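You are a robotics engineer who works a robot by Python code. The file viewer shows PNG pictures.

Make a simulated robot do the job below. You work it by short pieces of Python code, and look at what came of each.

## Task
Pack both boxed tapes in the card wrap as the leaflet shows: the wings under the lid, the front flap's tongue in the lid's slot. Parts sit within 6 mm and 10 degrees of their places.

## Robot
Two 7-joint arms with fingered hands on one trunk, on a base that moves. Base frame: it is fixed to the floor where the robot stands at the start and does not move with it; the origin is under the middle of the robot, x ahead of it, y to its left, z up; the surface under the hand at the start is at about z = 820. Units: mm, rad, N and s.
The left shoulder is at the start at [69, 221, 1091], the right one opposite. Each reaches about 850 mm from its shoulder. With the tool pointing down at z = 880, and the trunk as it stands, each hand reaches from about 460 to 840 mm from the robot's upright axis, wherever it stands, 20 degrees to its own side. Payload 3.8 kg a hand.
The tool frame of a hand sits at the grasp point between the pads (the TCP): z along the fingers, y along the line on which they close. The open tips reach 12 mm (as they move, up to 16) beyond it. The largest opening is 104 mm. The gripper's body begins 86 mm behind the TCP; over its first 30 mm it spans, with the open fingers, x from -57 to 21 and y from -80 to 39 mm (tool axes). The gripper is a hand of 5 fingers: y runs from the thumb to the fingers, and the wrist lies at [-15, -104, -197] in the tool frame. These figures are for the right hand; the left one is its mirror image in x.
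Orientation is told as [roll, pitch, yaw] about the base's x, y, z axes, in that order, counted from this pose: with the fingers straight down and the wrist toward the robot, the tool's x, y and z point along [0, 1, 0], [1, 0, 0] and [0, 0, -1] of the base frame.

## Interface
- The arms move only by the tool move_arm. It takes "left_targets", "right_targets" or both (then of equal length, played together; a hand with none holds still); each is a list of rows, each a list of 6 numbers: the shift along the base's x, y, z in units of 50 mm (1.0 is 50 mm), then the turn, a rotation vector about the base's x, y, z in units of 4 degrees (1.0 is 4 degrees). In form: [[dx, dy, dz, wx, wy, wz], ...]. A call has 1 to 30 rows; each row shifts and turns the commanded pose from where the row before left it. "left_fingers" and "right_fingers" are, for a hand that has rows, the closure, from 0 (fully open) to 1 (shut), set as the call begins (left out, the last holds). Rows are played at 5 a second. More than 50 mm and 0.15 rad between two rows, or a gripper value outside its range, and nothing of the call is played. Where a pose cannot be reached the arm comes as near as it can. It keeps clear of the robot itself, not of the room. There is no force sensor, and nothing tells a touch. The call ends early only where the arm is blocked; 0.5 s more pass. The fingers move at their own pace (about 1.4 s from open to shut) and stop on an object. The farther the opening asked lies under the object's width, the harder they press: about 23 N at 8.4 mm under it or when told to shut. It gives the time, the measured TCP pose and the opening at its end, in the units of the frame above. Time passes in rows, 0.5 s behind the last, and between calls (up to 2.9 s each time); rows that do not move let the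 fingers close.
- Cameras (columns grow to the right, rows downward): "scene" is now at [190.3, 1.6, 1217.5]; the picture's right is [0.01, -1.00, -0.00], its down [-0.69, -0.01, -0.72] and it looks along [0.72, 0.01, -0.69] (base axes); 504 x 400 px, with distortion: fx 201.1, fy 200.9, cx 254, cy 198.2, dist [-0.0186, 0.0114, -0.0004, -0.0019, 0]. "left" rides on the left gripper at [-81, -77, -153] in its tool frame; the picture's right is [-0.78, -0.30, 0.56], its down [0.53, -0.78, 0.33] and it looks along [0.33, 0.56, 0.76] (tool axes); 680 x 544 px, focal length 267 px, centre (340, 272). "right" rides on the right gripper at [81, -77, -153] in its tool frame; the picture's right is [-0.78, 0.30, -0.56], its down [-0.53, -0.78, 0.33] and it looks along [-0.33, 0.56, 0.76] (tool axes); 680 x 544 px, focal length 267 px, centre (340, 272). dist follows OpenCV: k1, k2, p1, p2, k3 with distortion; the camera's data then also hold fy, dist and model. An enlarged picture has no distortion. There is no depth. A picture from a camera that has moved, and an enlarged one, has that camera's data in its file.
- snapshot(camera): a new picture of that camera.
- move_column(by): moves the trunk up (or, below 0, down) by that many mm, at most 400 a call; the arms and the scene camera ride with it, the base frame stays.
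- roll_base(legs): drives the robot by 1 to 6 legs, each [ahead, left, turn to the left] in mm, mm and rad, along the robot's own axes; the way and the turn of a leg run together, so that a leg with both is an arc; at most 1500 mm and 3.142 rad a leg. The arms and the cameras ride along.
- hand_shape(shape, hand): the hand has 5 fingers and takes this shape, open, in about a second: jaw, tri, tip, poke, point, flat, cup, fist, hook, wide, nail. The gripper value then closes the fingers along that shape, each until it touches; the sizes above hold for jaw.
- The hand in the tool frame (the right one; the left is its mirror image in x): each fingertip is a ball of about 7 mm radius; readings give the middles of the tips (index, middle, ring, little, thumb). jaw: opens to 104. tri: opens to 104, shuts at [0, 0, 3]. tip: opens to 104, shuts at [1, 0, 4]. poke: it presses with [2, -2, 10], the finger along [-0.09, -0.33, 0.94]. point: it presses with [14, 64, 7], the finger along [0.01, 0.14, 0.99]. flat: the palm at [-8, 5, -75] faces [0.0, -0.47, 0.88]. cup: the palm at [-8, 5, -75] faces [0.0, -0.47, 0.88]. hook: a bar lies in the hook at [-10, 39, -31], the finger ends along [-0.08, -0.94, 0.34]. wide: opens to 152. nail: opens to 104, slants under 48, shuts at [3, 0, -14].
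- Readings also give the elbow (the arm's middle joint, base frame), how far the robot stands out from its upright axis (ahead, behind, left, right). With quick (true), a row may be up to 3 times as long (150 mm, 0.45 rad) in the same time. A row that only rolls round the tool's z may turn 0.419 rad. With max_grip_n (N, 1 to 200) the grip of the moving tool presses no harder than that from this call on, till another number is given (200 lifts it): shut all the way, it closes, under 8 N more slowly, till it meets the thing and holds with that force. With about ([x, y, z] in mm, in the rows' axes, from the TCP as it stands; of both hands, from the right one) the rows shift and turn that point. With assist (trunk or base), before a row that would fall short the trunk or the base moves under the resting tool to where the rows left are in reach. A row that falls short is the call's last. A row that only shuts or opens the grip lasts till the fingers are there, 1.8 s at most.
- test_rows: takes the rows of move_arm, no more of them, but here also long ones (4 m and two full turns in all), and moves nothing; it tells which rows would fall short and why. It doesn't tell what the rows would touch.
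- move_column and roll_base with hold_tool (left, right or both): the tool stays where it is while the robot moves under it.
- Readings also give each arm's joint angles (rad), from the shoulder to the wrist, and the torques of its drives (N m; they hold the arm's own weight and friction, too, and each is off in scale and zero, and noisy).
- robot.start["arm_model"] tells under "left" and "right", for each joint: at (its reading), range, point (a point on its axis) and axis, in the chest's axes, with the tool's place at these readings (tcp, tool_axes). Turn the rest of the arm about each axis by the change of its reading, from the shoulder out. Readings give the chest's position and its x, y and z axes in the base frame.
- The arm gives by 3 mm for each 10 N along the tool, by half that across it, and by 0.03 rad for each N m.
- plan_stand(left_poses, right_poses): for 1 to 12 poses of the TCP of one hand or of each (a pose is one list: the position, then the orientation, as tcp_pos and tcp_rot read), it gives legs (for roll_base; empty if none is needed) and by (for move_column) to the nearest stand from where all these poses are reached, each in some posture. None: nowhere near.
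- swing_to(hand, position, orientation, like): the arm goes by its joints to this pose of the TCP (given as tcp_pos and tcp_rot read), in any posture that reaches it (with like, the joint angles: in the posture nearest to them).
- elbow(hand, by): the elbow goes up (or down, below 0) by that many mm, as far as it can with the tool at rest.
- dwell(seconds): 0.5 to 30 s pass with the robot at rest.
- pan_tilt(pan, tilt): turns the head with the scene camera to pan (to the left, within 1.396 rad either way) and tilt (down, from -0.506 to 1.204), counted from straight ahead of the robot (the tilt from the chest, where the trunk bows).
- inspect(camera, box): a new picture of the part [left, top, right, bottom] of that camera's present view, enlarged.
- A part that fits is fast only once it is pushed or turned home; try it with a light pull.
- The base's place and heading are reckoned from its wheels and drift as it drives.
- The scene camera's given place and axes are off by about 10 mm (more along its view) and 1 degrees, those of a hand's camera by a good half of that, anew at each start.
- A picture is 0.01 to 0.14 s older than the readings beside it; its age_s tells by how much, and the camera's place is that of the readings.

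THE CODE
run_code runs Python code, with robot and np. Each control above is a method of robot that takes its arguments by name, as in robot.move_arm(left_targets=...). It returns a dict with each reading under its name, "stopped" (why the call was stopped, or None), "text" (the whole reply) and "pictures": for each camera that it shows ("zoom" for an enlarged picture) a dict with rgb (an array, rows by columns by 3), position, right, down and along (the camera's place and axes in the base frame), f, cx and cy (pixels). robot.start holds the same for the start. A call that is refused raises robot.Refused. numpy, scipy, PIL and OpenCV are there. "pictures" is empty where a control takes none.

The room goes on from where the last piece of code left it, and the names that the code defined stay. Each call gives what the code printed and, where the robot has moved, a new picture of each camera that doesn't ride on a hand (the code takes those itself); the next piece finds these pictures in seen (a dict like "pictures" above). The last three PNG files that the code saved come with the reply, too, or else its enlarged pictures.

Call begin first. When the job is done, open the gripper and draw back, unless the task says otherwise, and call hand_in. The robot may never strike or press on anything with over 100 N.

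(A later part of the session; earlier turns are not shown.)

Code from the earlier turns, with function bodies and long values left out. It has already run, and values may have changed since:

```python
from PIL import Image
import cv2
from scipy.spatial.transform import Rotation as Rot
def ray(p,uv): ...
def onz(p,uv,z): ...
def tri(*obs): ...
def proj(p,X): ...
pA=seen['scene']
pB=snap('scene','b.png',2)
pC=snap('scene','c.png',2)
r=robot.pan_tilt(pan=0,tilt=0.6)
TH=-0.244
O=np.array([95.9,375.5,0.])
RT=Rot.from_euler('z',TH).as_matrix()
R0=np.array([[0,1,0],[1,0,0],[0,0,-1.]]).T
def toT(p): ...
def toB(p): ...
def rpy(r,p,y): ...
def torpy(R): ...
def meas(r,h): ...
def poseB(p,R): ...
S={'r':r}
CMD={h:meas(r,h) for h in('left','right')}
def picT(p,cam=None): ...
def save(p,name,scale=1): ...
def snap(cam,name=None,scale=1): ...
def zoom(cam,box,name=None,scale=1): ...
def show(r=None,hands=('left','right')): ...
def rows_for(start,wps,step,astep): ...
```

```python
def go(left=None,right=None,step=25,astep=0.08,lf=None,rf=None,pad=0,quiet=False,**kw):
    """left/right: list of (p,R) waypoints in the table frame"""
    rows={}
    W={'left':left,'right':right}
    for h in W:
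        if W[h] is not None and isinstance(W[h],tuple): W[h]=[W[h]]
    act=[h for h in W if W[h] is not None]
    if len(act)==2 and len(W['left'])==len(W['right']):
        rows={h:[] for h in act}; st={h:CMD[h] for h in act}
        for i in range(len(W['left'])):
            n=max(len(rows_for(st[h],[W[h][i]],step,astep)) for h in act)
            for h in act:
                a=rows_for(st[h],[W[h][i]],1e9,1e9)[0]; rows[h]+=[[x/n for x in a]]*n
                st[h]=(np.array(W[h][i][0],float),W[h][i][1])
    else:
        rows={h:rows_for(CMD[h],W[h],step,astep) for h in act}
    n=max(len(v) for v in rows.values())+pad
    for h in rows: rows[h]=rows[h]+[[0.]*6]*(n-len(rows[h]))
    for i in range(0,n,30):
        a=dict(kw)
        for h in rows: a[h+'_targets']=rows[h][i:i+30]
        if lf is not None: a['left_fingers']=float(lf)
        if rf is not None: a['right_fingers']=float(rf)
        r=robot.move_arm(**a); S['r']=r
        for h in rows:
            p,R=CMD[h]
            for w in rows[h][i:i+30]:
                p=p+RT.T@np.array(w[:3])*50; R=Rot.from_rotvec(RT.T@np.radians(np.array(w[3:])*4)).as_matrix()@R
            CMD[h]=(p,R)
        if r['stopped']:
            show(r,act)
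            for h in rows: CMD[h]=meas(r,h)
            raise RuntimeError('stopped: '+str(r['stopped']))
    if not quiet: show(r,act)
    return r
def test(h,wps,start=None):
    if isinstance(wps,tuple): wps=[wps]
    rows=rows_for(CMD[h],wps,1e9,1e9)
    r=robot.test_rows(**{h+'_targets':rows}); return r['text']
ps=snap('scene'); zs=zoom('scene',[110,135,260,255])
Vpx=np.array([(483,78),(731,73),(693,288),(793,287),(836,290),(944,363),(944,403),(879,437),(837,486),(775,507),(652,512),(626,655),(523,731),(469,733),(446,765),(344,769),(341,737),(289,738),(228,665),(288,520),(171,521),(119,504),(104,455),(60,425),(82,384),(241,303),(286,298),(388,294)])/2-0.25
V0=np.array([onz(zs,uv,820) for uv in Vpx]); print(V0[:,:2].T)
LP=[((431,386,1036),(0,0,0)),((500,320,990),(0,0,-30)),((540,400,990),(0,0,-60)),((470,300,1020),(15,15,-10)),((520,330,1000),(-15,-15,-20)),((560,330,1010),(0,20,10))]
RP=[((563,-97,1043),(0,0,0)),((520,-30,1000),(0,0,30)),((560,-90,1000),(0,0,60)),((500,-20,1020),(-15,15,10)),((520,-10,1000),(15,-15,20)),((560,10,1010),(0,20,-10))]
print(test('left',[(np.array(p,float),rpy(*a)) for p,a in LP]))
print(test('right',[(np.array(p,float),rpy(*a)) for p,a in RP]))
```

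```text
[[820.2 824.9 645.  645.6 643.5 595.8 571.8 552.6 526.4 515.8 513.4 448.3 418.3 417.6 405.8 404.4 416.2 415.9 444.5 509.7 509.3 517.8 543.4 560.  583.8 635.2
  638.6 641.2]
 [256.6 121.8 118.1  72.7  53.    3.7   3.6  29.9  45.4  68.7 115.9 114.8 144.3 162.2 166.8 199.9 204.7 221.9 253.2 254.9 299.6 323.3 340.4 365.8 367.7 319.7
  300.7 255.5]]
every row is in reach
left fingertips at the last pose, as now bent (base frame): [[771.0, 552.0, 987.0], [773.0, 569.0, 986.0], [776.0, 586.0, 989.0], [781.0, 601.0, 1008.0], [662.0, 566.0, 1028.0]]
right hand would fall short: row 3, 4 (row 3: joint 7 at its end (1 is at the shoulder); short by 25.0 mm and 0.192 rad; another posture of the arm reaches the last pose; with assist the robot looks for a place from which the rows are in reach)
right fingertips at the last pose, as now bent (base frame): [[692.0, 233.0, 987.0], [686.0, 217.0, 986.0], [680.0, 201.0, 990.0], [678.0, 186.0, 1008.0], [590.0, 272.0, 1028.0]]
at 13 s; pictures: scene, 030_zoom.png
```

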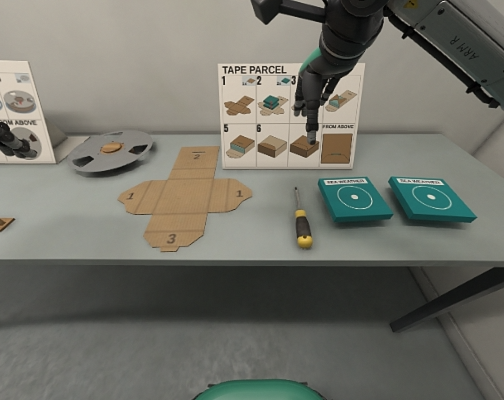

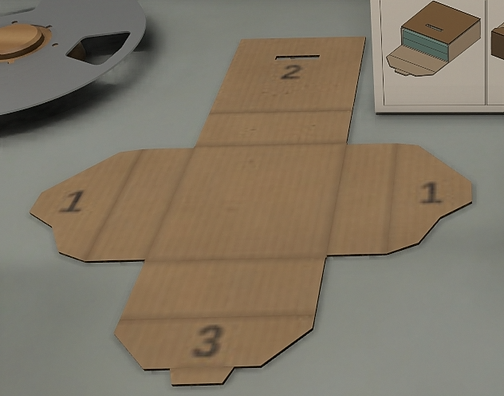

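```python
VIEWS=[]
def wrapview(cam,pts=None,margin=14):
    p=snap(cam)
    uv=proj(p,V0 if pts is None else pts)
    H,W=p['rgb'].shape[:2]
    box=[max(0,uv[:,0].min()-margin),max(0,uv[:,1].min()-margin),min(W,uv[:,0].max()+margin),min(H,uv[:,1].max()+margin)]
    z=zoom(cam,box); z['full']=p
    return z
def P(p,a): return (np.array(p,float),rpy(*a))
VIEWS.append(wrapview('scene'))
for p,a in LP:
    go(left=P(p,a),step=35,astep=0.12,pad=1); VIEWS.append(wrapview('left'))
go(left=P(*LP[0]),step=35,astep=0.12)
RP=[((563,-97,1043),(0,0,0)),((520,-30,1000),(0,0,25)),((500,20,1020),(0,15,0)),((520,-10,1000),(15,-15,20)),((560,30,1010),(0,20,-10)),((500,30,990),(20,0,-15))]
print(test('right',[P(p,a) for p,a in RP]))
def montage(ims,name,cols=3,w=450):
    ims=[i['rgb'] if isinstance(i,dict) else i for i in ims]
    h=int(w*0.8); rows=(len(ims)+cols-1)//cols
    M=np.zeros((rows*h,cols*w,3),np.uint8)
    for k,im in enumerate(ims): M[k//cols*h:(k//cols+1)*h,k%cols*w:(k%cols+1)*w]=cv2.resize(im,(w,h),interpolation=cv2.INTER_AREA if im.shape[1]>w else cv2.INTER_CUBIC)
    Image.fromarray(M).save(name)
montage(VIEWS[1:],'a.png')
```

```text
left p [ 431.4  385.7 1035.7] rpy [ 0.1  0.1 -0.1] w 103.7 jaw err [ 0.4 -0.3 -0.3] rot err [ 0.1  0.1 -0.1] q [0.391, 1.169, 0.513, 2.166, 1.279, -1.784, 0.374]
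left p [498.4 321.2 989.7] rpy [ -0.2   0.2 -30. ] w 103.7 jaw err [-1.6  1.2 -0.3] rot err [-0.1  0.3 -0. ] q [0.768, 1.173, -0.087, 1.962, 1.447, -1.513, -0.035]
left p [538.1 401.6 988.9] rpy [ -0.3  -0.1 -60.2] w 103.7 jaw err [-1.9  1.6 -1.1] rot err [-0.3  0.2 -0.2] q [1.138, 1.002, -0.265, 1.353, 1.581, -1.796, -0.857]
left p [ 469.6  301.6 1020. ] rpy [15.1 15.  -9.6] w 103.7 jaw err [-0.4  1.6  0. ] rot err [ 0.1 -0.1  0.4] q [1.361, 1.079, -0.637, 2.044, 1.194, -1.958, 0.396]
left p [520.9 331.  999.1] rpy [-14.9 -15.1 -20.2] w 103.7 jaw err [ 0.9  1.  -0.9] rot err [ 0.1 -0.2 -0.1] q [0.902, 1.676, -0.562, 1.923, 2.051, -0.782, -0.131]
left p [ 558.6  332.8 1009.9] rpy [ 0.1 20.  10.3] w 103.7 jaw err [-1.4  2.8 -0.1] rot err [0.1 0.  0.2] q [1.496, 0.911, -0.737, 1.515, 1.138, -1.909, 0.553]
left p [ 429.3  385.  1036. ] rpy [0.1 0.1 0.2] w 103.7 jaw err [-1.7 -1.   0. ] rot err [0.1 0.1 0.2] q [1.307, 1.843, -0.709, 2.171, 1.642, -1.243, 0.442]
every row is in reach
right fingertips at the last pose, as now bent (base frame): [[642.0, 261.0, 989.0], [635.0, 247.0, 982.0], [627.0, 232.0, 980.0], [615.0, 215.0, 993.0], [536.0, 312.0, 988.0]]
at 25 s; pictures: scene, a.png
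```

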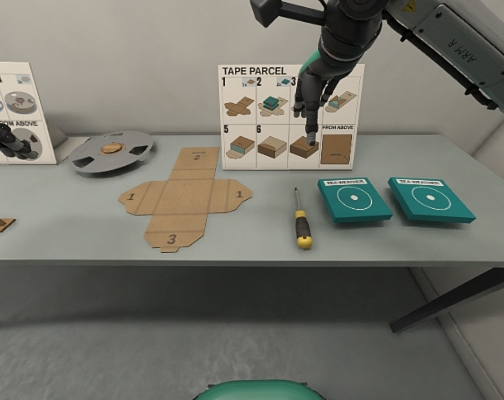

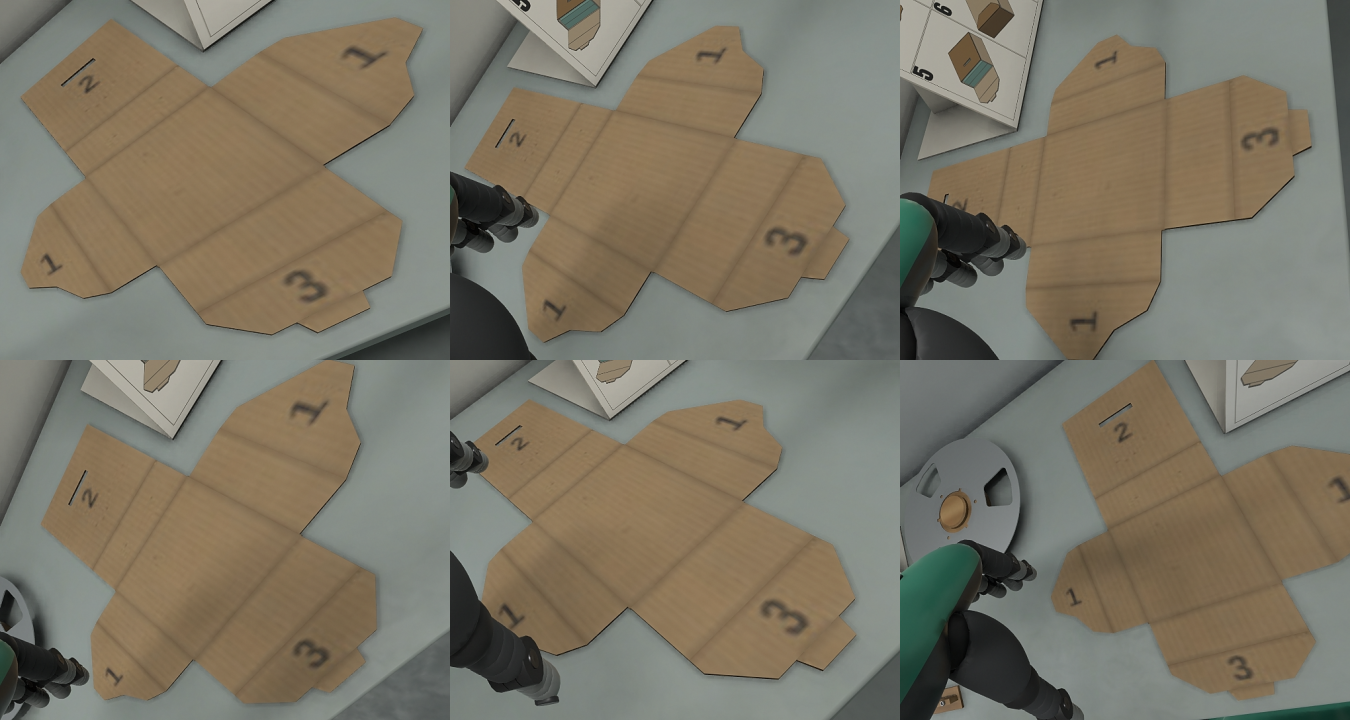

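```python
for p,a in RP:
    go(right=P(p,a),step=35,astep=0.12,pad=1); VIEWS.append(wrapview('right'))
from scipy import ndimage as ndi
from scipy.optimize import least_squares
def brownness(rgb):
    a=rgb.astype(float); s=a.sum(2)+30
    return (a[...,0]-a[...,2])/s*3
def outline(z,V,dbg=None):
    rgb=z['rgb']; a=rgb.astype(float); b=brownness(rgb)
    uv=proj(z,V); H,W=b.shape
    m=np.zeros((H,W),np.uint8); cv2.fillPoly(m,[uv.round().astype(np.int32)],1)
    inn=np.median(b[cv2.erode(m,np.ones((21,21)))>0]); ring=(cv2.dilate(m,np.ones((61,61)))>0)&~(cv2.dilate(m,np.ones((31,31)))>0)
    out=np.median(b[ring]); lum=a.mean(2); li=np.median(lum[m>0])
    sc=np.minimum((b-(inn+out)/2)/(inn-out),(lum-0.6*li)/li)
    mask=(ndi.gaussian_filter(sc,0.7)>0).astype(np.uint8)
    lab,n=ndi.label(mask); k=np.bincount(lab[m>0].ravel())[1:].argmax()+1; mask=ndi.binary_fill_holes(lab==k)
    sd=ndi.distance_transform_edt(mask)-ndi.distance_transform_edt(~mask)
    N=len(V); t=np.linspace(0.1,0.9,9)[:,None]
    def samp(u): return np.concatenate([u[i]*(1-t)+u[(i+1)%N]*t for i in range(N)])
    c=uv.mean(0)
    def warp(x,u):
        d=(u-c)/200; return u+x[:2]+d@x[2:6].reshape(2,2)+d*(d@x[6:8])[:,None]
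    s0=samp(uv); ok=(s0[:,0]>15)&(s0[:,0]<W-15)&(s0[:,1]>15)&(s0[:,1]<H-15); s0=s0[ok]
    f=lambda x:np.r_[ndi.map_coordinates(sd,warp(x,s0)[:,::-1].T,order=1,mode='nearest'),x*0.02]
    x=least_squares(f,np.zeros(8),loss='soft_l1',f_scale=2,diff_step=None).x
    uv=warp(x,uv)
    lines=[]
    for i in range(N):
        A,B=uv[i],uv[(i+1)%N]; L=np.linalg.norm(B-A); d=(B-A)/L; nn=np.array([d[1],-d[0]])
        mid=(A+B)/2
        if cv2.pointPolygonTest(uv.astype(np.float32),tuple(map(float,mid+nn*2)),False)>0: nn=-nn
        pts=[];ss=np.arange(-6,6.01,0.25); ts=np.linspace(0.2,0.8,max(6,int(L/3)))
        for tt in ts:
            q=A+(B-A)*tt
            if not(7<q[0]<W-7 and 7<q[1]<H-7): continue
            pr=ndi.map_coordinates(sc,(q+ss[:,None]*nn)[:,::-1].T,order=1)
            j=np.where((pr[:-1]>0)&(pr[1:]<=0))[0]
            if len(j)==0 or pr[:4].min()<0: continue
            far=ndi.map_coordinates(lum,(q+np.array([[9],[12]])*nn)[:,::-1].T,order=1,mode='nearest')
            if far.min()<0.6*li: continue
            j=j[0]; pts.append(q+nn*(ss[j]+0.25*pr[j]/(pr[j]-pr[j+1])))
        pts=np.array(pts)
        if len(pts)<max(5,0.6*len(ts)): lines.append(None); continue
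        cc=pts.mean(0); U,Sv,Vt=np.linalg.svd(pts-cc); res=(pts-cc)@Vt[1]
        if res.std()>0.5: lines.append(None); continue
        pr=(pts-cc)@Vt[0]
        lines.append((cc+Vt[0]*pr.min(),cc+Vt[0]*pr.max()))
    im=rgb.copy()
    for l in lines:
        if l is not None: cv2.line(im,tuple((l[0]*16).astype(int)),tuple((l[1]*16).astype(int)),(255,0,0),1,cv2.LINE_AA,4)
    return lines,im
ims=[]
for z in VIEWS:
    z['lines'],im=outline(z,V0); ims.append(im); print(z['cam'],sum(l is not None for l in z['lines']),end='; ')
montage(ims[1:7],'a.png',w=560);montage(ims[7:],'b.png',w=560)
```

```text
right p [ 561.3  -96.4 1043.1] rpy [ 0.1 -0.1 -0.1] w 103.5 jaw err [-1.7  0.6  0.1] rot err [ 0.1 -0.1 -0.1] q [1.681, 0.609, -1.026, 1.813, -2.135, 1.756, -2.159]
right p [520.1 -29.7 998.2] rpy [-0.2 -0.2 25. ] w 103.5 jaw err [ 0.1  0.3 -1.8] rot err [-0.1 -0.3  0. ] q [1.578, 0.597, -1.049, 1.943, -2.059, 1.555, -2.386]
right p [ 498.7   18.8 1019. ] rpy [-0.2 15.  -0.1] w 103.5 jaw err [-1.3 -1.2 -1. ] rot err [-0.2  0.  -0. ] q [1.847, 0.318, -1.222, 1.646, -1.864, 1.831, -1.908]
right p [518.6 -10.8 998.9] rpy [ 15.  -14.8  20.3] w 103.6 jaw err [-1.4 -0.8 -1.1] rot err [-0.1  0.2  0.3] q [1.548, 0.81, -1.127, 2.14, -2.154, 1.148, -2.108]
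right p [ 558.7   29.1 1009.3] rpy [-0.1 19.9 -9.9] w 103.6 jaw err [-1.3 -0.9 -0.7] rot err [-0.1 -0.   0.1] q [1.899, 0.176, -1.304, 1.267, -1.834, 1.785, -1.934]
right p [498.7  29.7 989.8] rpy [ 19.8   0.4 -15. ] w 103.6 jaw err [-1.3 -0.3 -0.2] rot err [-0.1  0.4  0. ] q [1.773, 0.508, -1.318, 2.042, -2.166, 1.618, -1.318]
scene 28; left 28; left 27; left 24; left 27; left 25; left 24; right 11; right 28; right 28; right 28; right 23; right 28;
at 34 s; pictures: scene, a.png, b.png
```

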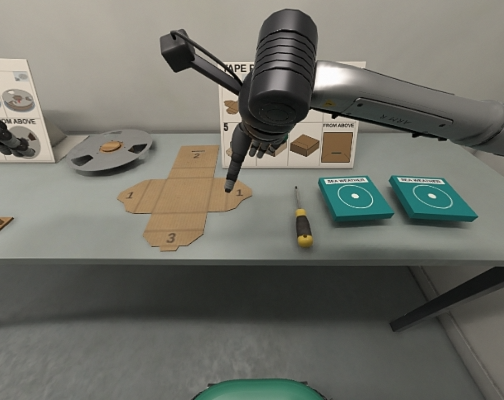

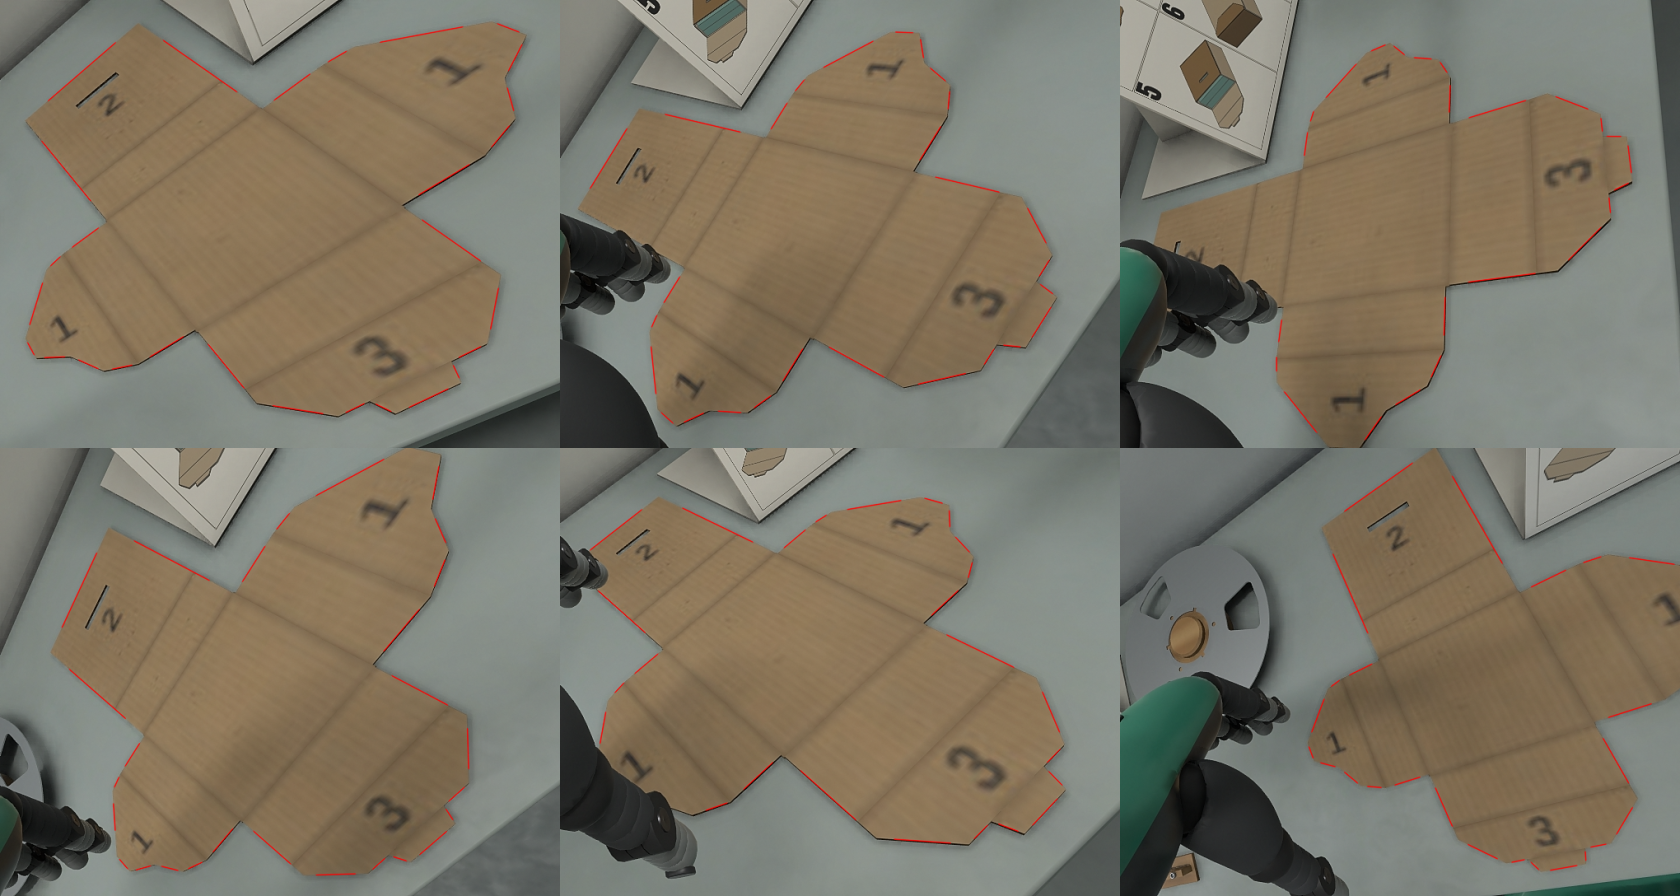

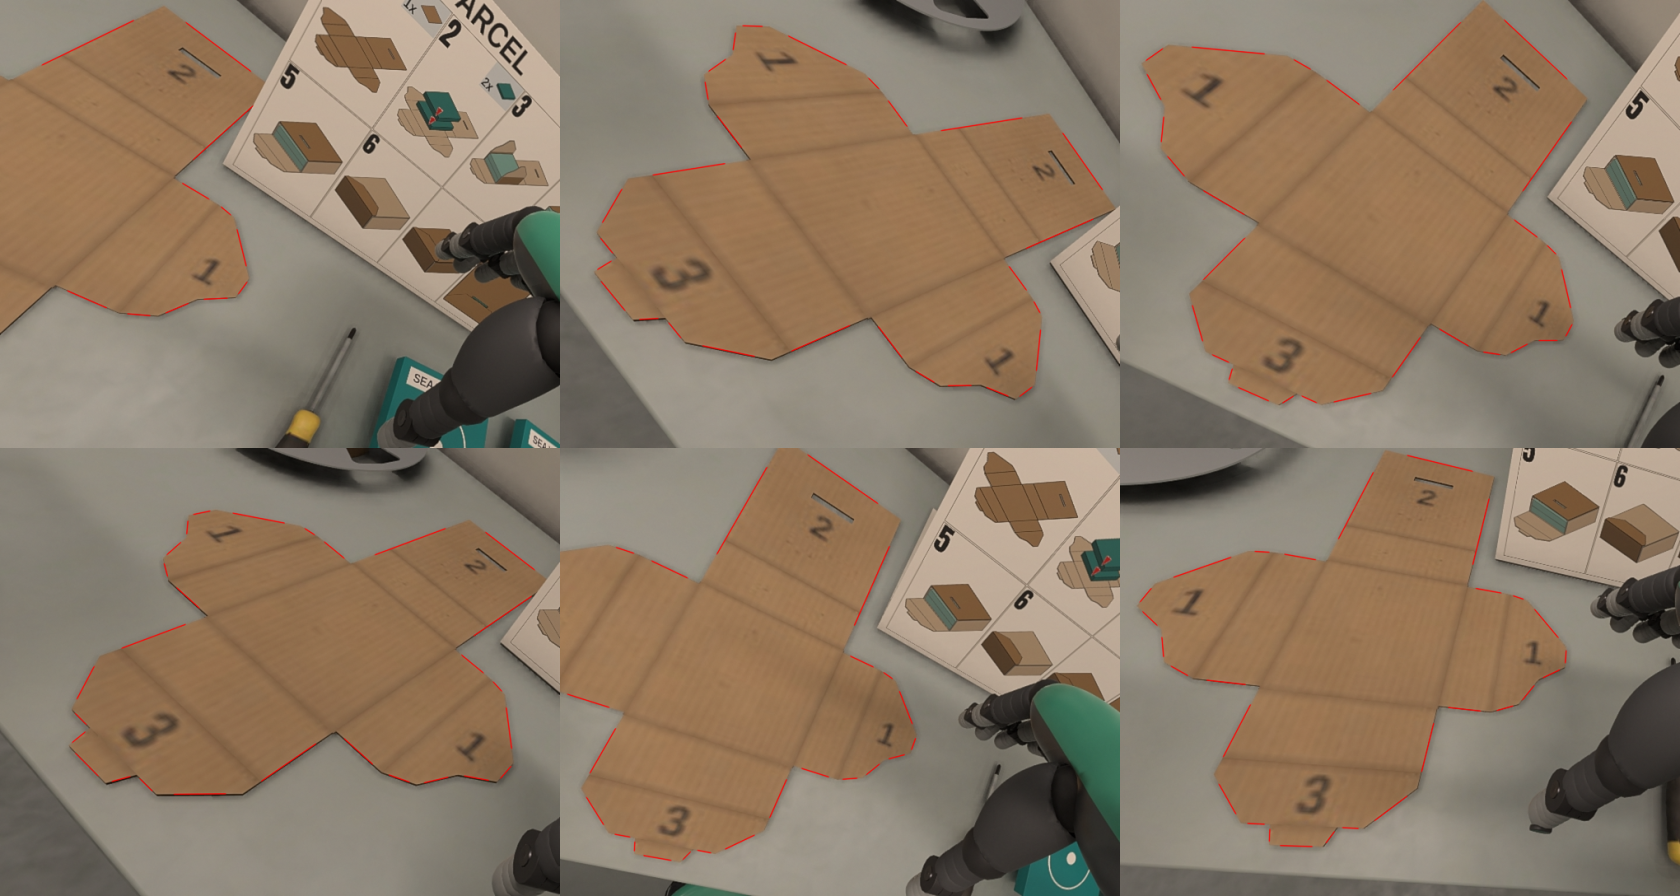

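```python
def Rc(p): return np.stack([p['right'],p['down'],p['along']],1)
def corr(p,x):
    q=dict(p); R=Rc(p); q['position']=p['position']+R@x[:3]; R2=R@Rot.from_rotvec(x[3:]).as_matrix()
    q['right'],q['down'],q['along']=R2.T; return q
cams=['scene','left','right']; NV=len(V0)
def resid(x):
    V=x[:NV*3].reshape(NV,3); M=x[NV*3:NV*3+18].reshape(3,6); E=x[NV*3+18:].reshape(-1,6); out=[]
    sc=np.array([1,1,1,1e-3,1e-3,1e-3])
    for z,e in zip(VIEWS,E):
        q=corr(z,(M[cams.index(z['cam'])]+e)*sc); uv=proj(q,V)
        for i,l in enumerate(z['lines']):
            if l is None: continue
            A,B=uv[i],uv[(i+1)%NV]; d=(B-A)/np.linalg.norm(B-A); n=np.array([d[1],-d[0]])
            out+=[(l[0]-A)@n/0.4,(l[1]-A)@n/0.4]
    S['nres']=len(out)
    return np.r_[out,(M/np.array([6,6,6,12,12,12])).ravel(),(E/np.array([.8,.8,.8,2,2,2])).ravel(),(V[:,2]-V[:,2].mean())/3]
x0=np.r_[V0.ravel(),np.zeros(18+6*len(VIEWS))]
sol=least_squares(resid,x0,loss='soft_l1')
x=sol.x; V=x[:NV*3].reshape(NV,3); M=x[NV*3:NV*3+18].reshape(3,6); E=x[NV*3+18:].reshape(-1,6)
print(V);print(M);print(E);print(np.std(sol.fun[:S['nres']]))
C=np.linalg.inv(sol.jac.T@sol.jac); print(np.sqrt(np.diag(C))[NV*3:NV*3+18],np.sqrt(np.diag(C))[:9])
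```

```text
[[859.8 270.5 823.3]
 [861.7 128.8 823.2]
 [669.  126.9 823. ]
 [669.4  80.  823.1]
 [665.8  59.3 823.3]
 [613.9   9.7 823.4]
 [589.9   9.5 823.5]
 [571.7  36.1 823.5]
 [543.6  52.7 823.5]
 [532.9  77.4 823.3]
 [532.3 125.2 823.4]
 [463.2 124.6 823.4]
 [433.1 155.  823.6]
 [432.9 173.  823.3]
 [420.4 177.8 823.5]
 [420.  211.7 823.5]
 [432.4 216.8 823.3]
 [432.3 234.7 823.5]
 [461.7 265.9 823.3]
 [530.7 266.7 823.5]
 [530.3 314.4 823.3]
 [540.6 339.6 823.4]
 [568.1 356.6 823.5]
 [585.8 383.6 823.6]
 [609.6 383.9 823.6]
 [662.5 335.6 823.5]
 [666.6 314.9 823.4]
 [667.4 268.2 823.1]]
[[ -6.4  -2.5  -1.8  21.4   1.2  15.5]
 [ -4.6  -1.5  -2.1   2.7 -10.7  -9.1]
 [ -2.9  -0.1  -9.1   7.9   1.    2.8]]
[[-0.1 -0.  -0.   0.3  0.   0.3]
 [ 0.2  0.1  1.6 -1.  -2.   0.2]
 [ 0.3 -0.1  0.2 -0.3  0.7  1.2]
 [-0.1 -0.6 -0.4 -0.8 -0.  -1.8]
 [ 0.1  0.4 -0.8  0.5 -0.   0.6]
 [-1.2  0.9  0.4  1.9  0.2 -0.2]
 [ 0.1 -0.6 -0.3  0.1  0.4 -0.6]
 [-0.3 -0.7  0.5  0.7  0.2  0.3]
 [ 0.   0.4 -0.7 -1.1  0.  -1.1]
 [-0.6  0.1  0.3 -0.4 -0.5 -0. ]
 [ 0.3 -0.4  0.   2.6 -1.2  0.7]
 [ 0.4  0.1 -0.   0.   0.8  0.2]
 [ 0.   0.3 -0.2 -0.9  0.6 -0.1]]
0.254463369211749
[1.7 1.5 2.2 2.9 3.  3.  1.1 0.9 1.5 2.1 1.9 2.3 1.3 0.9 1.4 2.2 2.  2.3] [1.8 1.2 1.5 1.8 1.2 1.5 1.1 1.  1.3]
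at 34 s; pictures: none, as the robot has not moved
```

```python
SC=np.array([1,1,1,1e-3,1e-3,1e-3])
MOUNT={c:M[i]*SC for i,c in enumerate(cams)}
_picT=picT
def picT(p,cam=None):
    q=_picT(p,cam); return corr(q,MOUNT[cam])
CV=[corr(z,(M[cams.index(z['cam'])]+e)*SC) for z,e in zip(VIEWS,E)]
V0=V.copy()
WC=V[[2,10,19,27]].mean(0); d=(V[0]+V[1])/2-(V[15]+V[14])/2; WA=np.arctan2(d[1],d[0]); print(WC,np.degrees(WA))
RW=Rot.from_euler('z',WA).as_matrix()
VL=(V-WC)@RW; print(VL[:,:2].T)
def topview(p,c,z,half=(150,150),s=3,ang=0,grid=None):
    # picture: up = +u, left = +v
    hu,hv=half; uu,vv=np.meshgrid(np.arange(hu,-hu,-1/s),np.arange(hv,-hv,-1/s),indexing='ij')
    ca,sa=np.cos(ang),np.sin(ang)
    X=np.stack([c[0]+ca*uu-sa*vv,c[1]+sa*uu+ca*vv,np.full(uu.shape,z)],-1).reshape(-1,3)
    uv=proj(p,X).reshape(uu.shape+(2,)).astype(np.float32)
    im=cv2.remap(p['rgb'],uv[...,0],uv[...,1],cv2.INTER_CUBIC)
    if grid:
        for a in np.arange(-(hu//grid)*grid,hu,grid):
            y=int(round((hu-a)*s)); cv2.line(im,(0,y),(12,y),(255,255,0),1); cv2.putText(im,str(int(a)),(14,y+4),0,0.4,(255,255,0),1)
        for a in np.arange(-(hv//grid)*grid,hv,grid):
            x=int(round((hv-a)*s)); cv2.line(im,(x,0),(x,12),(255,255,0),1); cv2.putText(im,str(int(a)),(x-10,24),0,0.4,(255,255,0),1)
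    return im
im=topview(CV[9],WC,WC[2],(280,200),2.5,WA,20); save(im,'a.png')
zz=zoom('right',[0,0,680,544]); 
z=zoom('scene',[305,165,485,235],'b.png',2)
```

```text
[599.8 196.8 823.3] 0.6397439668001798
[[ 260.7  261.1   68.3   68.3   64.4   12.   -12.   -30.   -57.9  -68.3  -68.3 -137.4 -167.2 -167.2 -179.6 -179.7 -167.2 -167.1 -137.4  -68.3  -68.2  -57.7
   -29.9  -12.    11.9   64.2   68.    68.3]
 [  70.8  -70.9  -70.7 -117.5 -138.2 -187.2 -187.2 -160.3 -143.4 -118.6  -70.8  -70.6  -39.9  -21.9  -17.    16.9   21.9   39.8   70.7   70.8  118.4  143.5
   160.2  187.   187.   138.2  117.4   70.7]]
at 34 s; pictures: a.png, b.png
```

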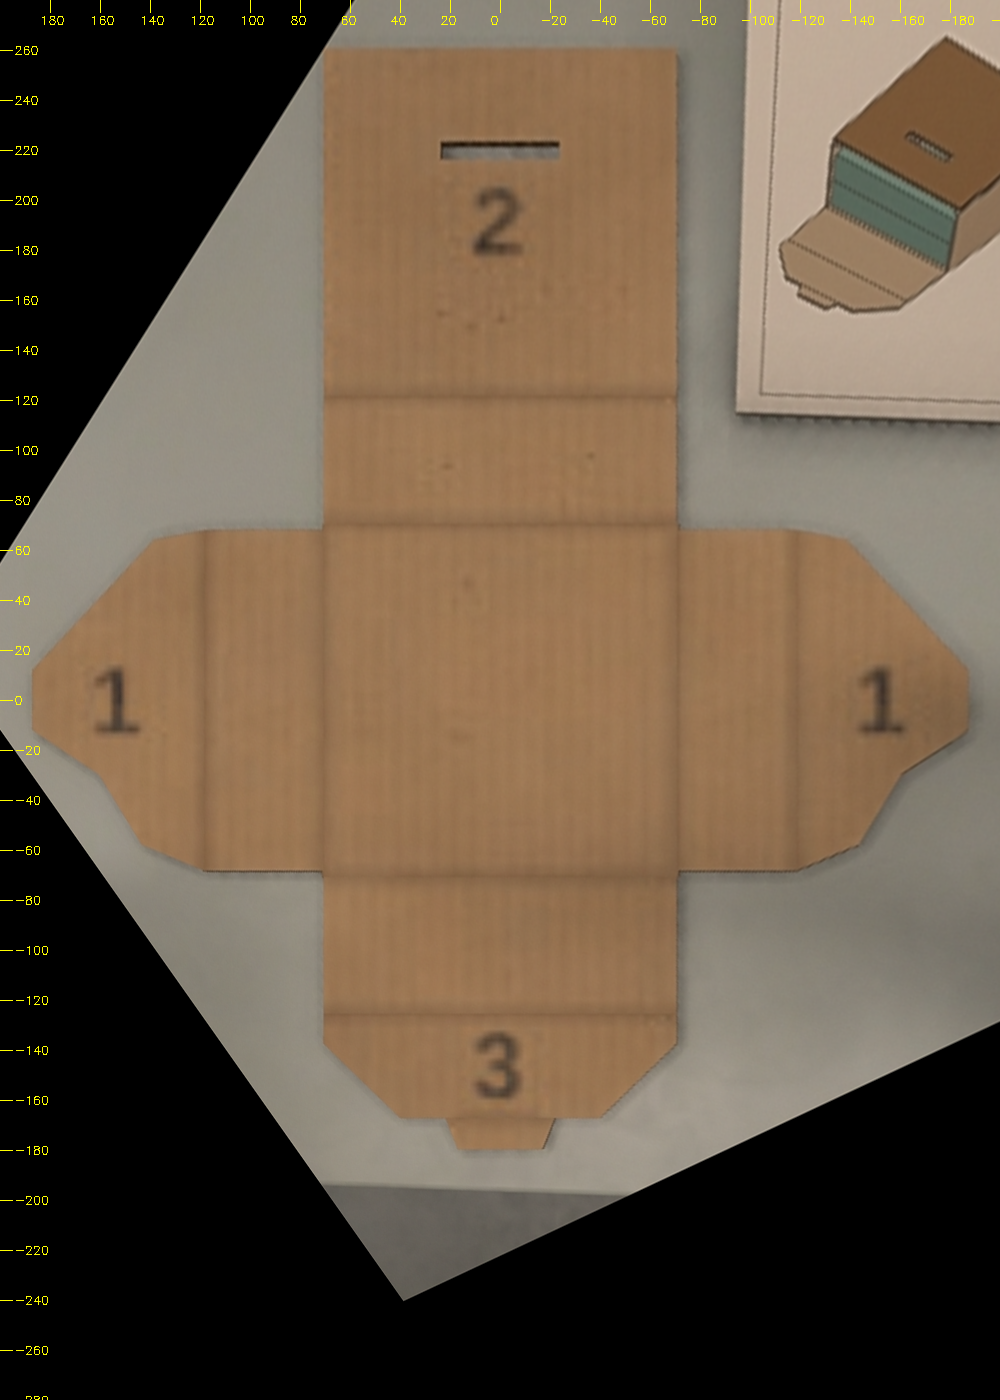

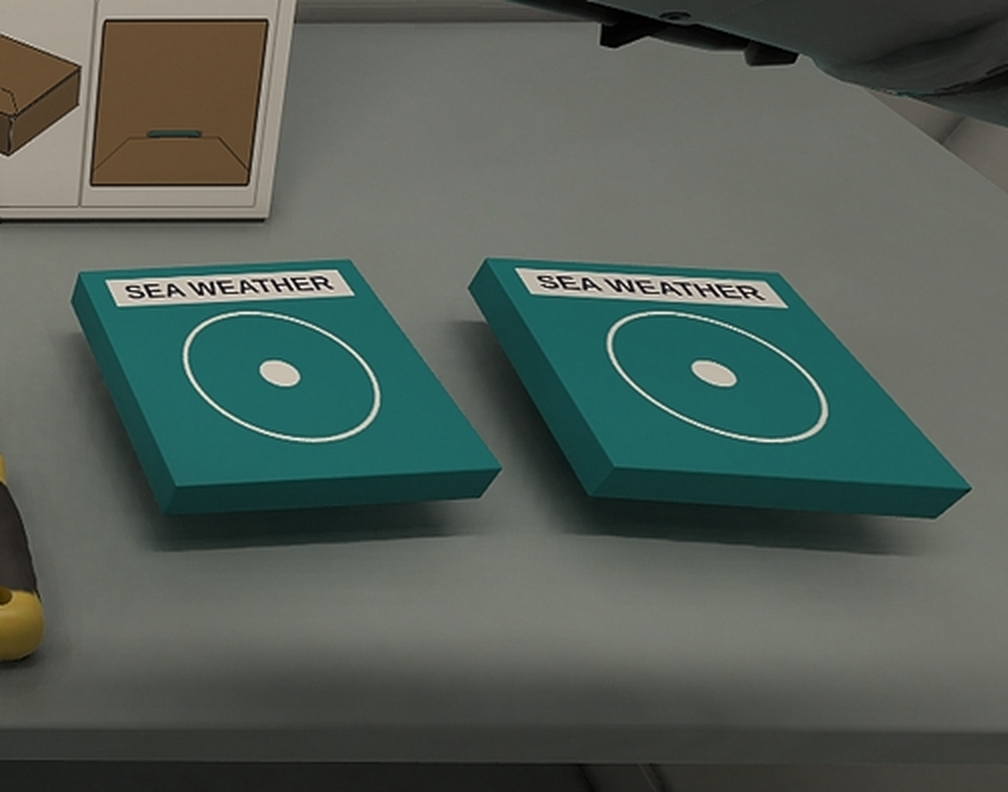

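```python
go(right=[P((450,-150,1060),(0,0,0)),P((400,-280,1100),(0,0,0))],step=35,astep=0.12)
def swing(h,pose,like=None):
    b=poseB(*pose); a=dict(hand=h,position=b[:3],orientation=b[3:])
    if like is not None: a['like']=[float(x) for x in like]
    r=robot.swing_to(**a); S['r']=r; CMD[h]=pose
    show(r,[h]); return r
q=S['r']['right_joint angles']; like=q[:4]+[q[4]+np.pi,-q[5],q[6]+np.pi]; print(like)
try: swing('right',P((400,-280,1100),(0,0,0)),like)
except robot.Refused as e: print('refused',e)
```

```text
right p [ 398.9 -280.7 1099.8] rpy [ 0.1  0.1 -0.1] w 103.6 jaw err [-1.1 -0.7 -0.2] rot err [ 0.1  0.1 -0.1] q [1.902, 1.456, -0.925, 2.283, -1.532, 1.7, -2.33]
[1.902, 1.456, -0.925, 2.283, 1.609592653589793, -1.7, 0.811592653589793]
right p [ 398.9 -279.3 1100.9] rpy [ 0.1 -0.1  0.1] w 103.6 jaw err [-1.1  0.7  0.9] rot err [ 0.1 -0.1  0.1] q [1.796, 1.443, -0.827, 2.279, 1.593, -1.709, 0.808]
at 42 s; pictures: scene
```

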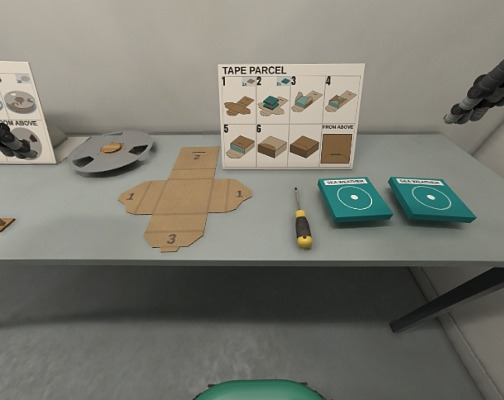

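```python
BP=[((480,-340,1020),(0,0,0)),((540,-470,1000),(0,0,0)),((470,-400,1000),(0,0,-35))]
print(test('right',[P(p,a) for p,a in BP]))
BV=[]
bpts=np.array([[490,-150,860],[640,-150,860],[490,-510,860],[640,-510,860]])
for p,a in BP:
    go(right=P(p,a),step=35,astep=0.12,pad=1); BV.append(wrapview('right',bpts,5))
for z,n in zip(BV,'abc'): save(z,n+'.png',1.5)
BV.append(zoom('scene',[305,165,485,235]))
```

```text
every row is in reach
right fingertips at the last pose, as now bent (base frame): [[498.0, -166.0, 997.0], [486.0, -178.0, 996.0], [473.0, -189.0, 1000.0], [460.0, -197.0, 1019.0], [417.0, -82.0, 998.0]]
right p [ 479.1 -339.7 1021.5] rpy [0.  0.1 0.1] w 103.6 jaw err [-0.9  0.3  1.5] rot err [-0.   0.1  0.1] q [1.58, 1.522, -0.969, 2.117, 1.415, -1.384, 0.595]
right p [ 538.5 -469.2 1001.6] rpy [0.1 0.1 0.2] w 103.6 jaw err [-1.5  0.8  1.6] rot err [0.1 0.1 0.2] q [1.503, 1.471, -0.97, 1.655, 1.464, -1.262, 0.171]
right p [ 472.5 -402.4 1001.2] rpy [ -0.2  -0.1 -35. ] w 103.6 jaw err [ 2.5 -2.4  1.2] rot err [-0.2  0.  -0. ] q [1.492, 1.532, -0.944, 2.14, 1.141, -1.613, 1.131]
at 47 s; pictures: scene, a.png, b.png, c.png
```

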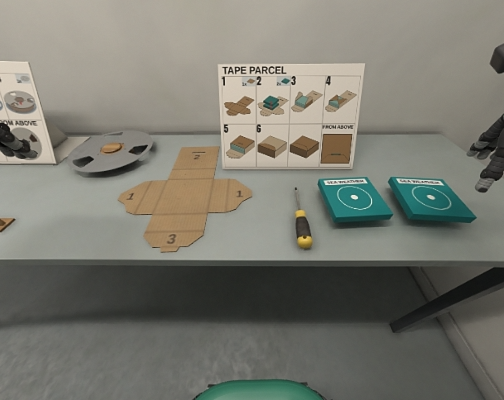

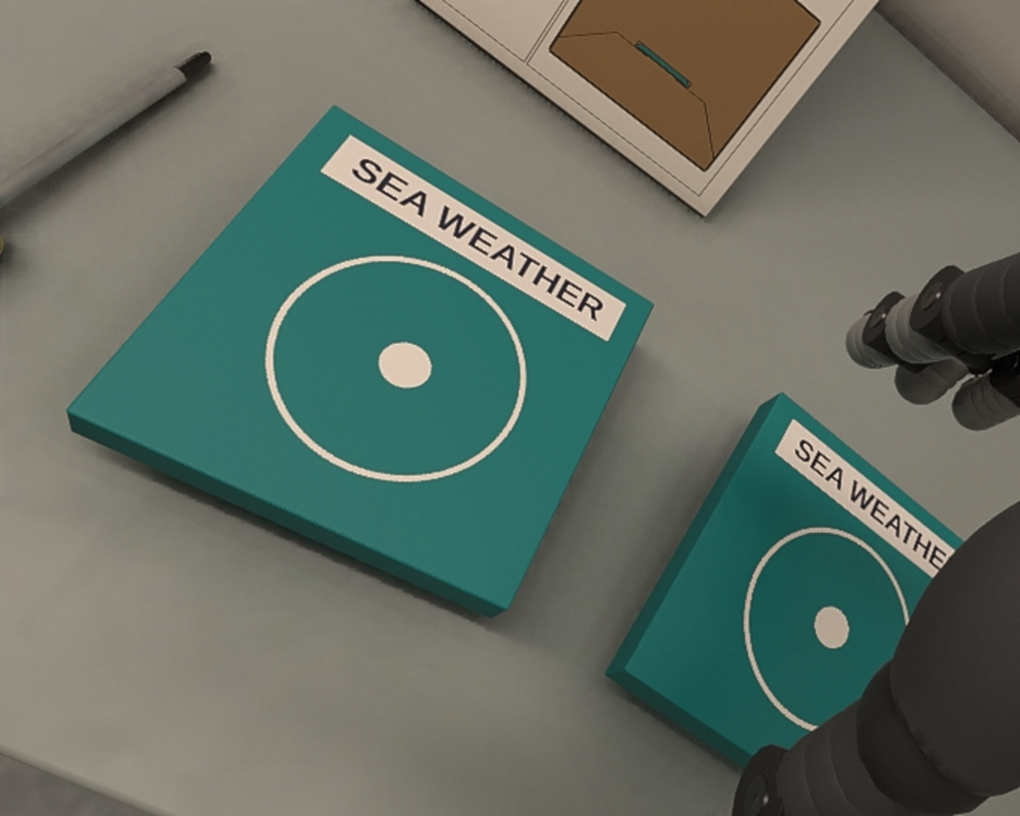

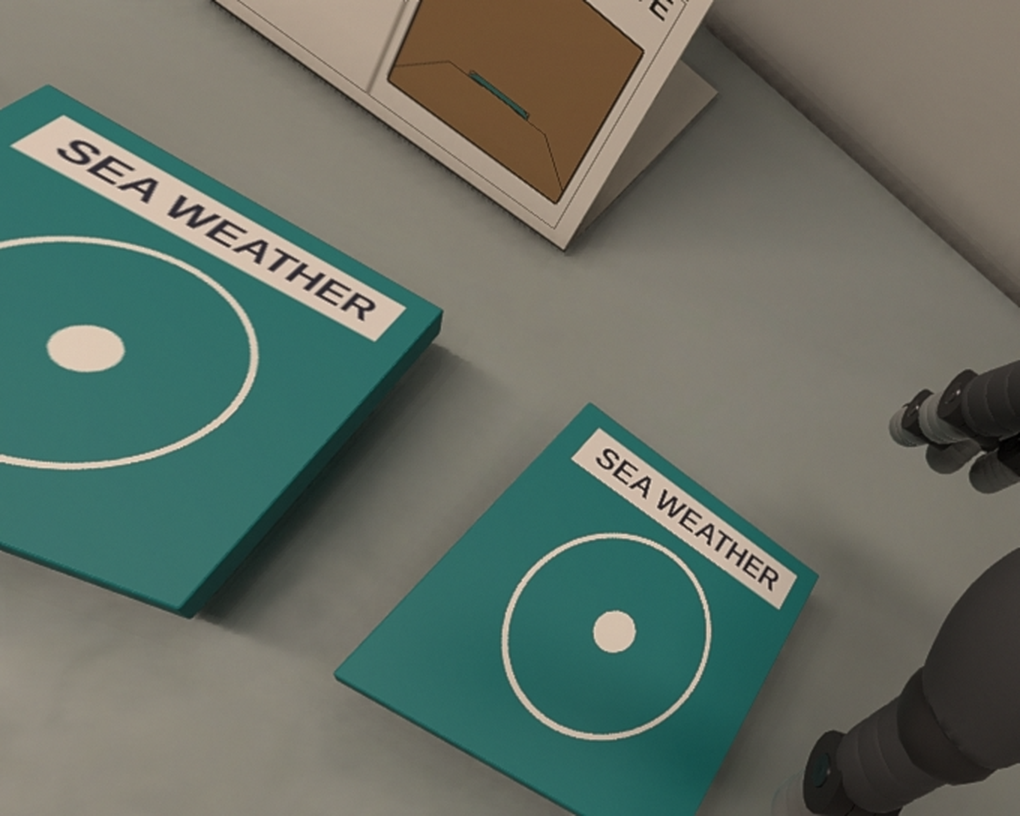

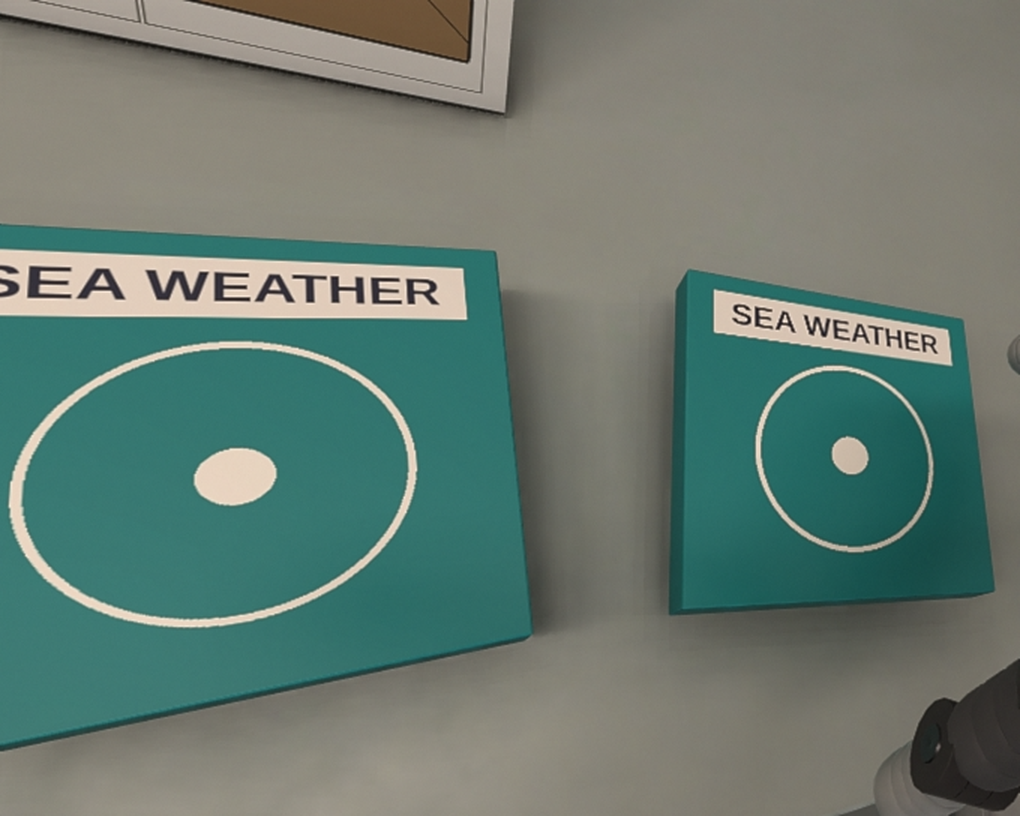

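```python
a,b,c,s_=BV
def U(p,x,y,k=1.5): return (p,((x+.5)/k-.5,(y+.5)/k-.5))
obs={'b1c':[U(a,405,365),U(b,86,348),U(c,235,476),U(s_,280,373,2)],
'b2c':[U(a,832,627),U(b,614.5,632),U(c,849.5,455),U(s_,714,373,2)],
'b1FL':[U(a,333,105),U(b,48,85),U(s_,79,272,2)],
'b1FR':[U(a,654,304),U(b,442,311),U(c,496,252),U(s_,351,260,2)],
'b1NR':[U(a,508,608),U(b,180,609),U(c,531,634),U(s_,502,469,2)],
'b1NL':[U(a,67,410),U(s_,177,486,2)],
'b1NLb':[U(a,72,431),U(s_,163,515,2)],
'b1NRb':[U(a,493,617),U(s_,480,497,2),U(b,191,618)],
'b2FL':[U(a,782,393),U(b,589,403),U(c,688,269),U(s_,487,258,2)],
'b2FR':[U(b,819,576),U(c,963,319),U(s_,780,273,2)],
'b2NL':[U(a,625,672),U(b,335,674),U(c,683,609),U(s_,614,466,2)],
'b2NR':[U(c,994,591),U(s_,972,489,2)],
'b2NLb':[U(a,606,675),U(c,669,614),U(s_,591,496,2)],
'leafR':[U(a,705,216),U(b,566,249),U(c,505,112),U(s_,270,217,2)]}
B={}
for k,o in obs.items():
    X,e=tri(*o);B[k]=X;print(k,X,e)
for n in('b1','b2'):
    q=[B[n+k] for k in('FL','FR','NR','NL')]
    print(n,np.mean(q,0),[round(float(np.linalg.norm(q[i]-q[i-1])),1) for i in range(4)],np.degrees(np.arctan2(*(q[0]+q[1]-q[2]-q[3])[[1,0]])),np.degrees(np.arctan2(*(q[0]-q[1]-q[2]+q[3])[[1,0]]))-90)
ps=snap('scene')
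print(onz(ps,(222,168),823),onz(ps,(353,168),823))
print([onz(ps,uv,821.5) for uv in [(10,260.5),(250,261),(495,261.5),(100,133),(430,133)]])
```

```text
b1c [ 531.6 -243.3  872.6] [1.6 1.6 1.1 1.9]
b2c [ 526.7 -429.5  873.7] [1.5 1.5 1.8 1.3]
b1FL [ 604.1 -173.4  871. ] [1.9 1.2 2.5]
b1FR [ 608.2 -306.3  872.9] [1.1 1.5 1.4 2. ]
b1NR [ 476.6 -312.5  871.6] [1.1 1.6 1.5 1.1]
b1NL [ 469.7 -179.3  873.1] [1.2 1.2]
b1NLb [ 469.8 -179.2  854.1] [1.5 1.5]
b1NRb [ 476.9 -313.   853.4] [1.6 1.2 0.8]
b2FL [ 607.4 -372.   873.3] [1.7 1.5 1.7 2. ]
b2FR [ 592.8 -502.8  874.5] [1.4 2.1 0.9]
b2NL [ 476.2 -357.9  872. ] [2.1 1.7 1.4 1.6]
b2NR [ 461.  -486.   875.1] [1. 1.]
b2NLb [ 475.4 -356.5  856.1] [1.4 1.2 0.3]
leafR [ 701.1 -315.5  829.1] [1.8 2.1 2.1 2.5]
b1 [ 539.6 -242.9  872.1] [134.6, 133.0, 131.8, 133.3] 2.6013707172805276 2.3742249693875976
b2 [ 534.4 -429.7  873.7] [132.0, 131.6, 132.8, 129.1] -6.700796980689308 -6.589000030870764
[723.9 105.6 823. ] [ 712.8 -320.9  823. ]
[array([407. , 527.8, 821.5]), array([395.4,  14.4, 821.5]), array([ 383.3, -500.2,  821.5]), array([986. , 643.2, 821.5]), array([ 942.8, -724. ,  821.5])]
at 47 s; pictures: none, as the robot has not moved
```

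```python
def shape(h,s):
    r=robot.hand_shape(shape=s,hand=h); S['r']=r; print(h,s,r[h+'_gripper_width'],r[h+'_fingertips']); return r
def tips(h,r=None):
    r=r or S['r']; p,R=meas(r,h); return p+np.array(r[h+'_fingertips'])@R.T
go(right=P((539.6,-240,960),(0,0,2.5)),step=35,astep=0.12)
shape('right','wide')
go(right=CMD['right'],rf=0.12,pad=3); print(S['r']['right_fingertips'])
go(right=CMD['right'],rf=0.0,pad=3); print(S['r']['right_fingertips'])
go(right=P((539.6,-240,895),(0,0,2.5)),step=15); print(tips('right'))
p=snap('right','a.png',1.5); z=zoom('scene',[290,120,440,240],'b.png',2)
```

```text
right p [ 538.  -240.1  958. ] rpy [ 0.  -0.1  2.3] w 103.6 jaw err [-1.6 -0.1 -2. ] rot err [ 0.  -0.1 -0.2] q [1.466, 1.155, -1.026, 2.058, 1.114, -1.401, 0.796]
right wide 151.2 [[5.3, 82.2, -14.0], [-11.8, 81.5, -13.1], [-28.3, 82.0, -15.6], [-44.8, 74.8, -35.3], [-0.5, -83.1, -13.7]]
right p [ 538.6 -239.4  958.1] rpy [ 0.  -0.1  2.3] w 132.6 wide err [-1.   0.6 -1.9] rot err [ 0.  -0.1 -0.2] q [1.464, 1.155, -1.026, 2.058, 1.114, -1.401, 0.798]
[[6.0, 73.7, -6.0], [-11.2, 74.2, -4.3], [-28.0, 74.4, -8.0], [-42.9, 70.3, -30.0], [-1.6, -74.4, -7.1]]
right p [ 538.6 -239.4  958.1] rpy [ 0.  -0.1  2.3] w 151.2 wide err [-1.   0.6 -1.9] rot err [ 0.  -0.1 -0.2] q [1.464, 1.155, -1.026, 2.058, 1.114, -1.401, 0.798]
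[[5.9, 83.3, -13.9], [-10.4, 82.9, -12.8], [-27.8, 82.2, -17.6], [-44.9, 75.8, -36.2], [-0.1, -83.9, -14.4]]
right p [ 540.7 -238.5  894.4] rpy [ 0.  -0.1  2.3] w 151.2 wide err [ 1.1  1.5 -0.6] rot err [ 0.  -0.1 -0.2] q [1.34, 1.173, -1.079, 2.066, 0.995, -1.272, 0.838]
[[ 623.7 -229.2  908.5]
 [ 624.  -245.5  907.4]
 [ 624.  -262.9  912.2]
 [ 618.2 -280.3  930.8]
 [ 456.9 -242.1  908.6]]
at 54 s; pictures: scene, a.png, b.png
```

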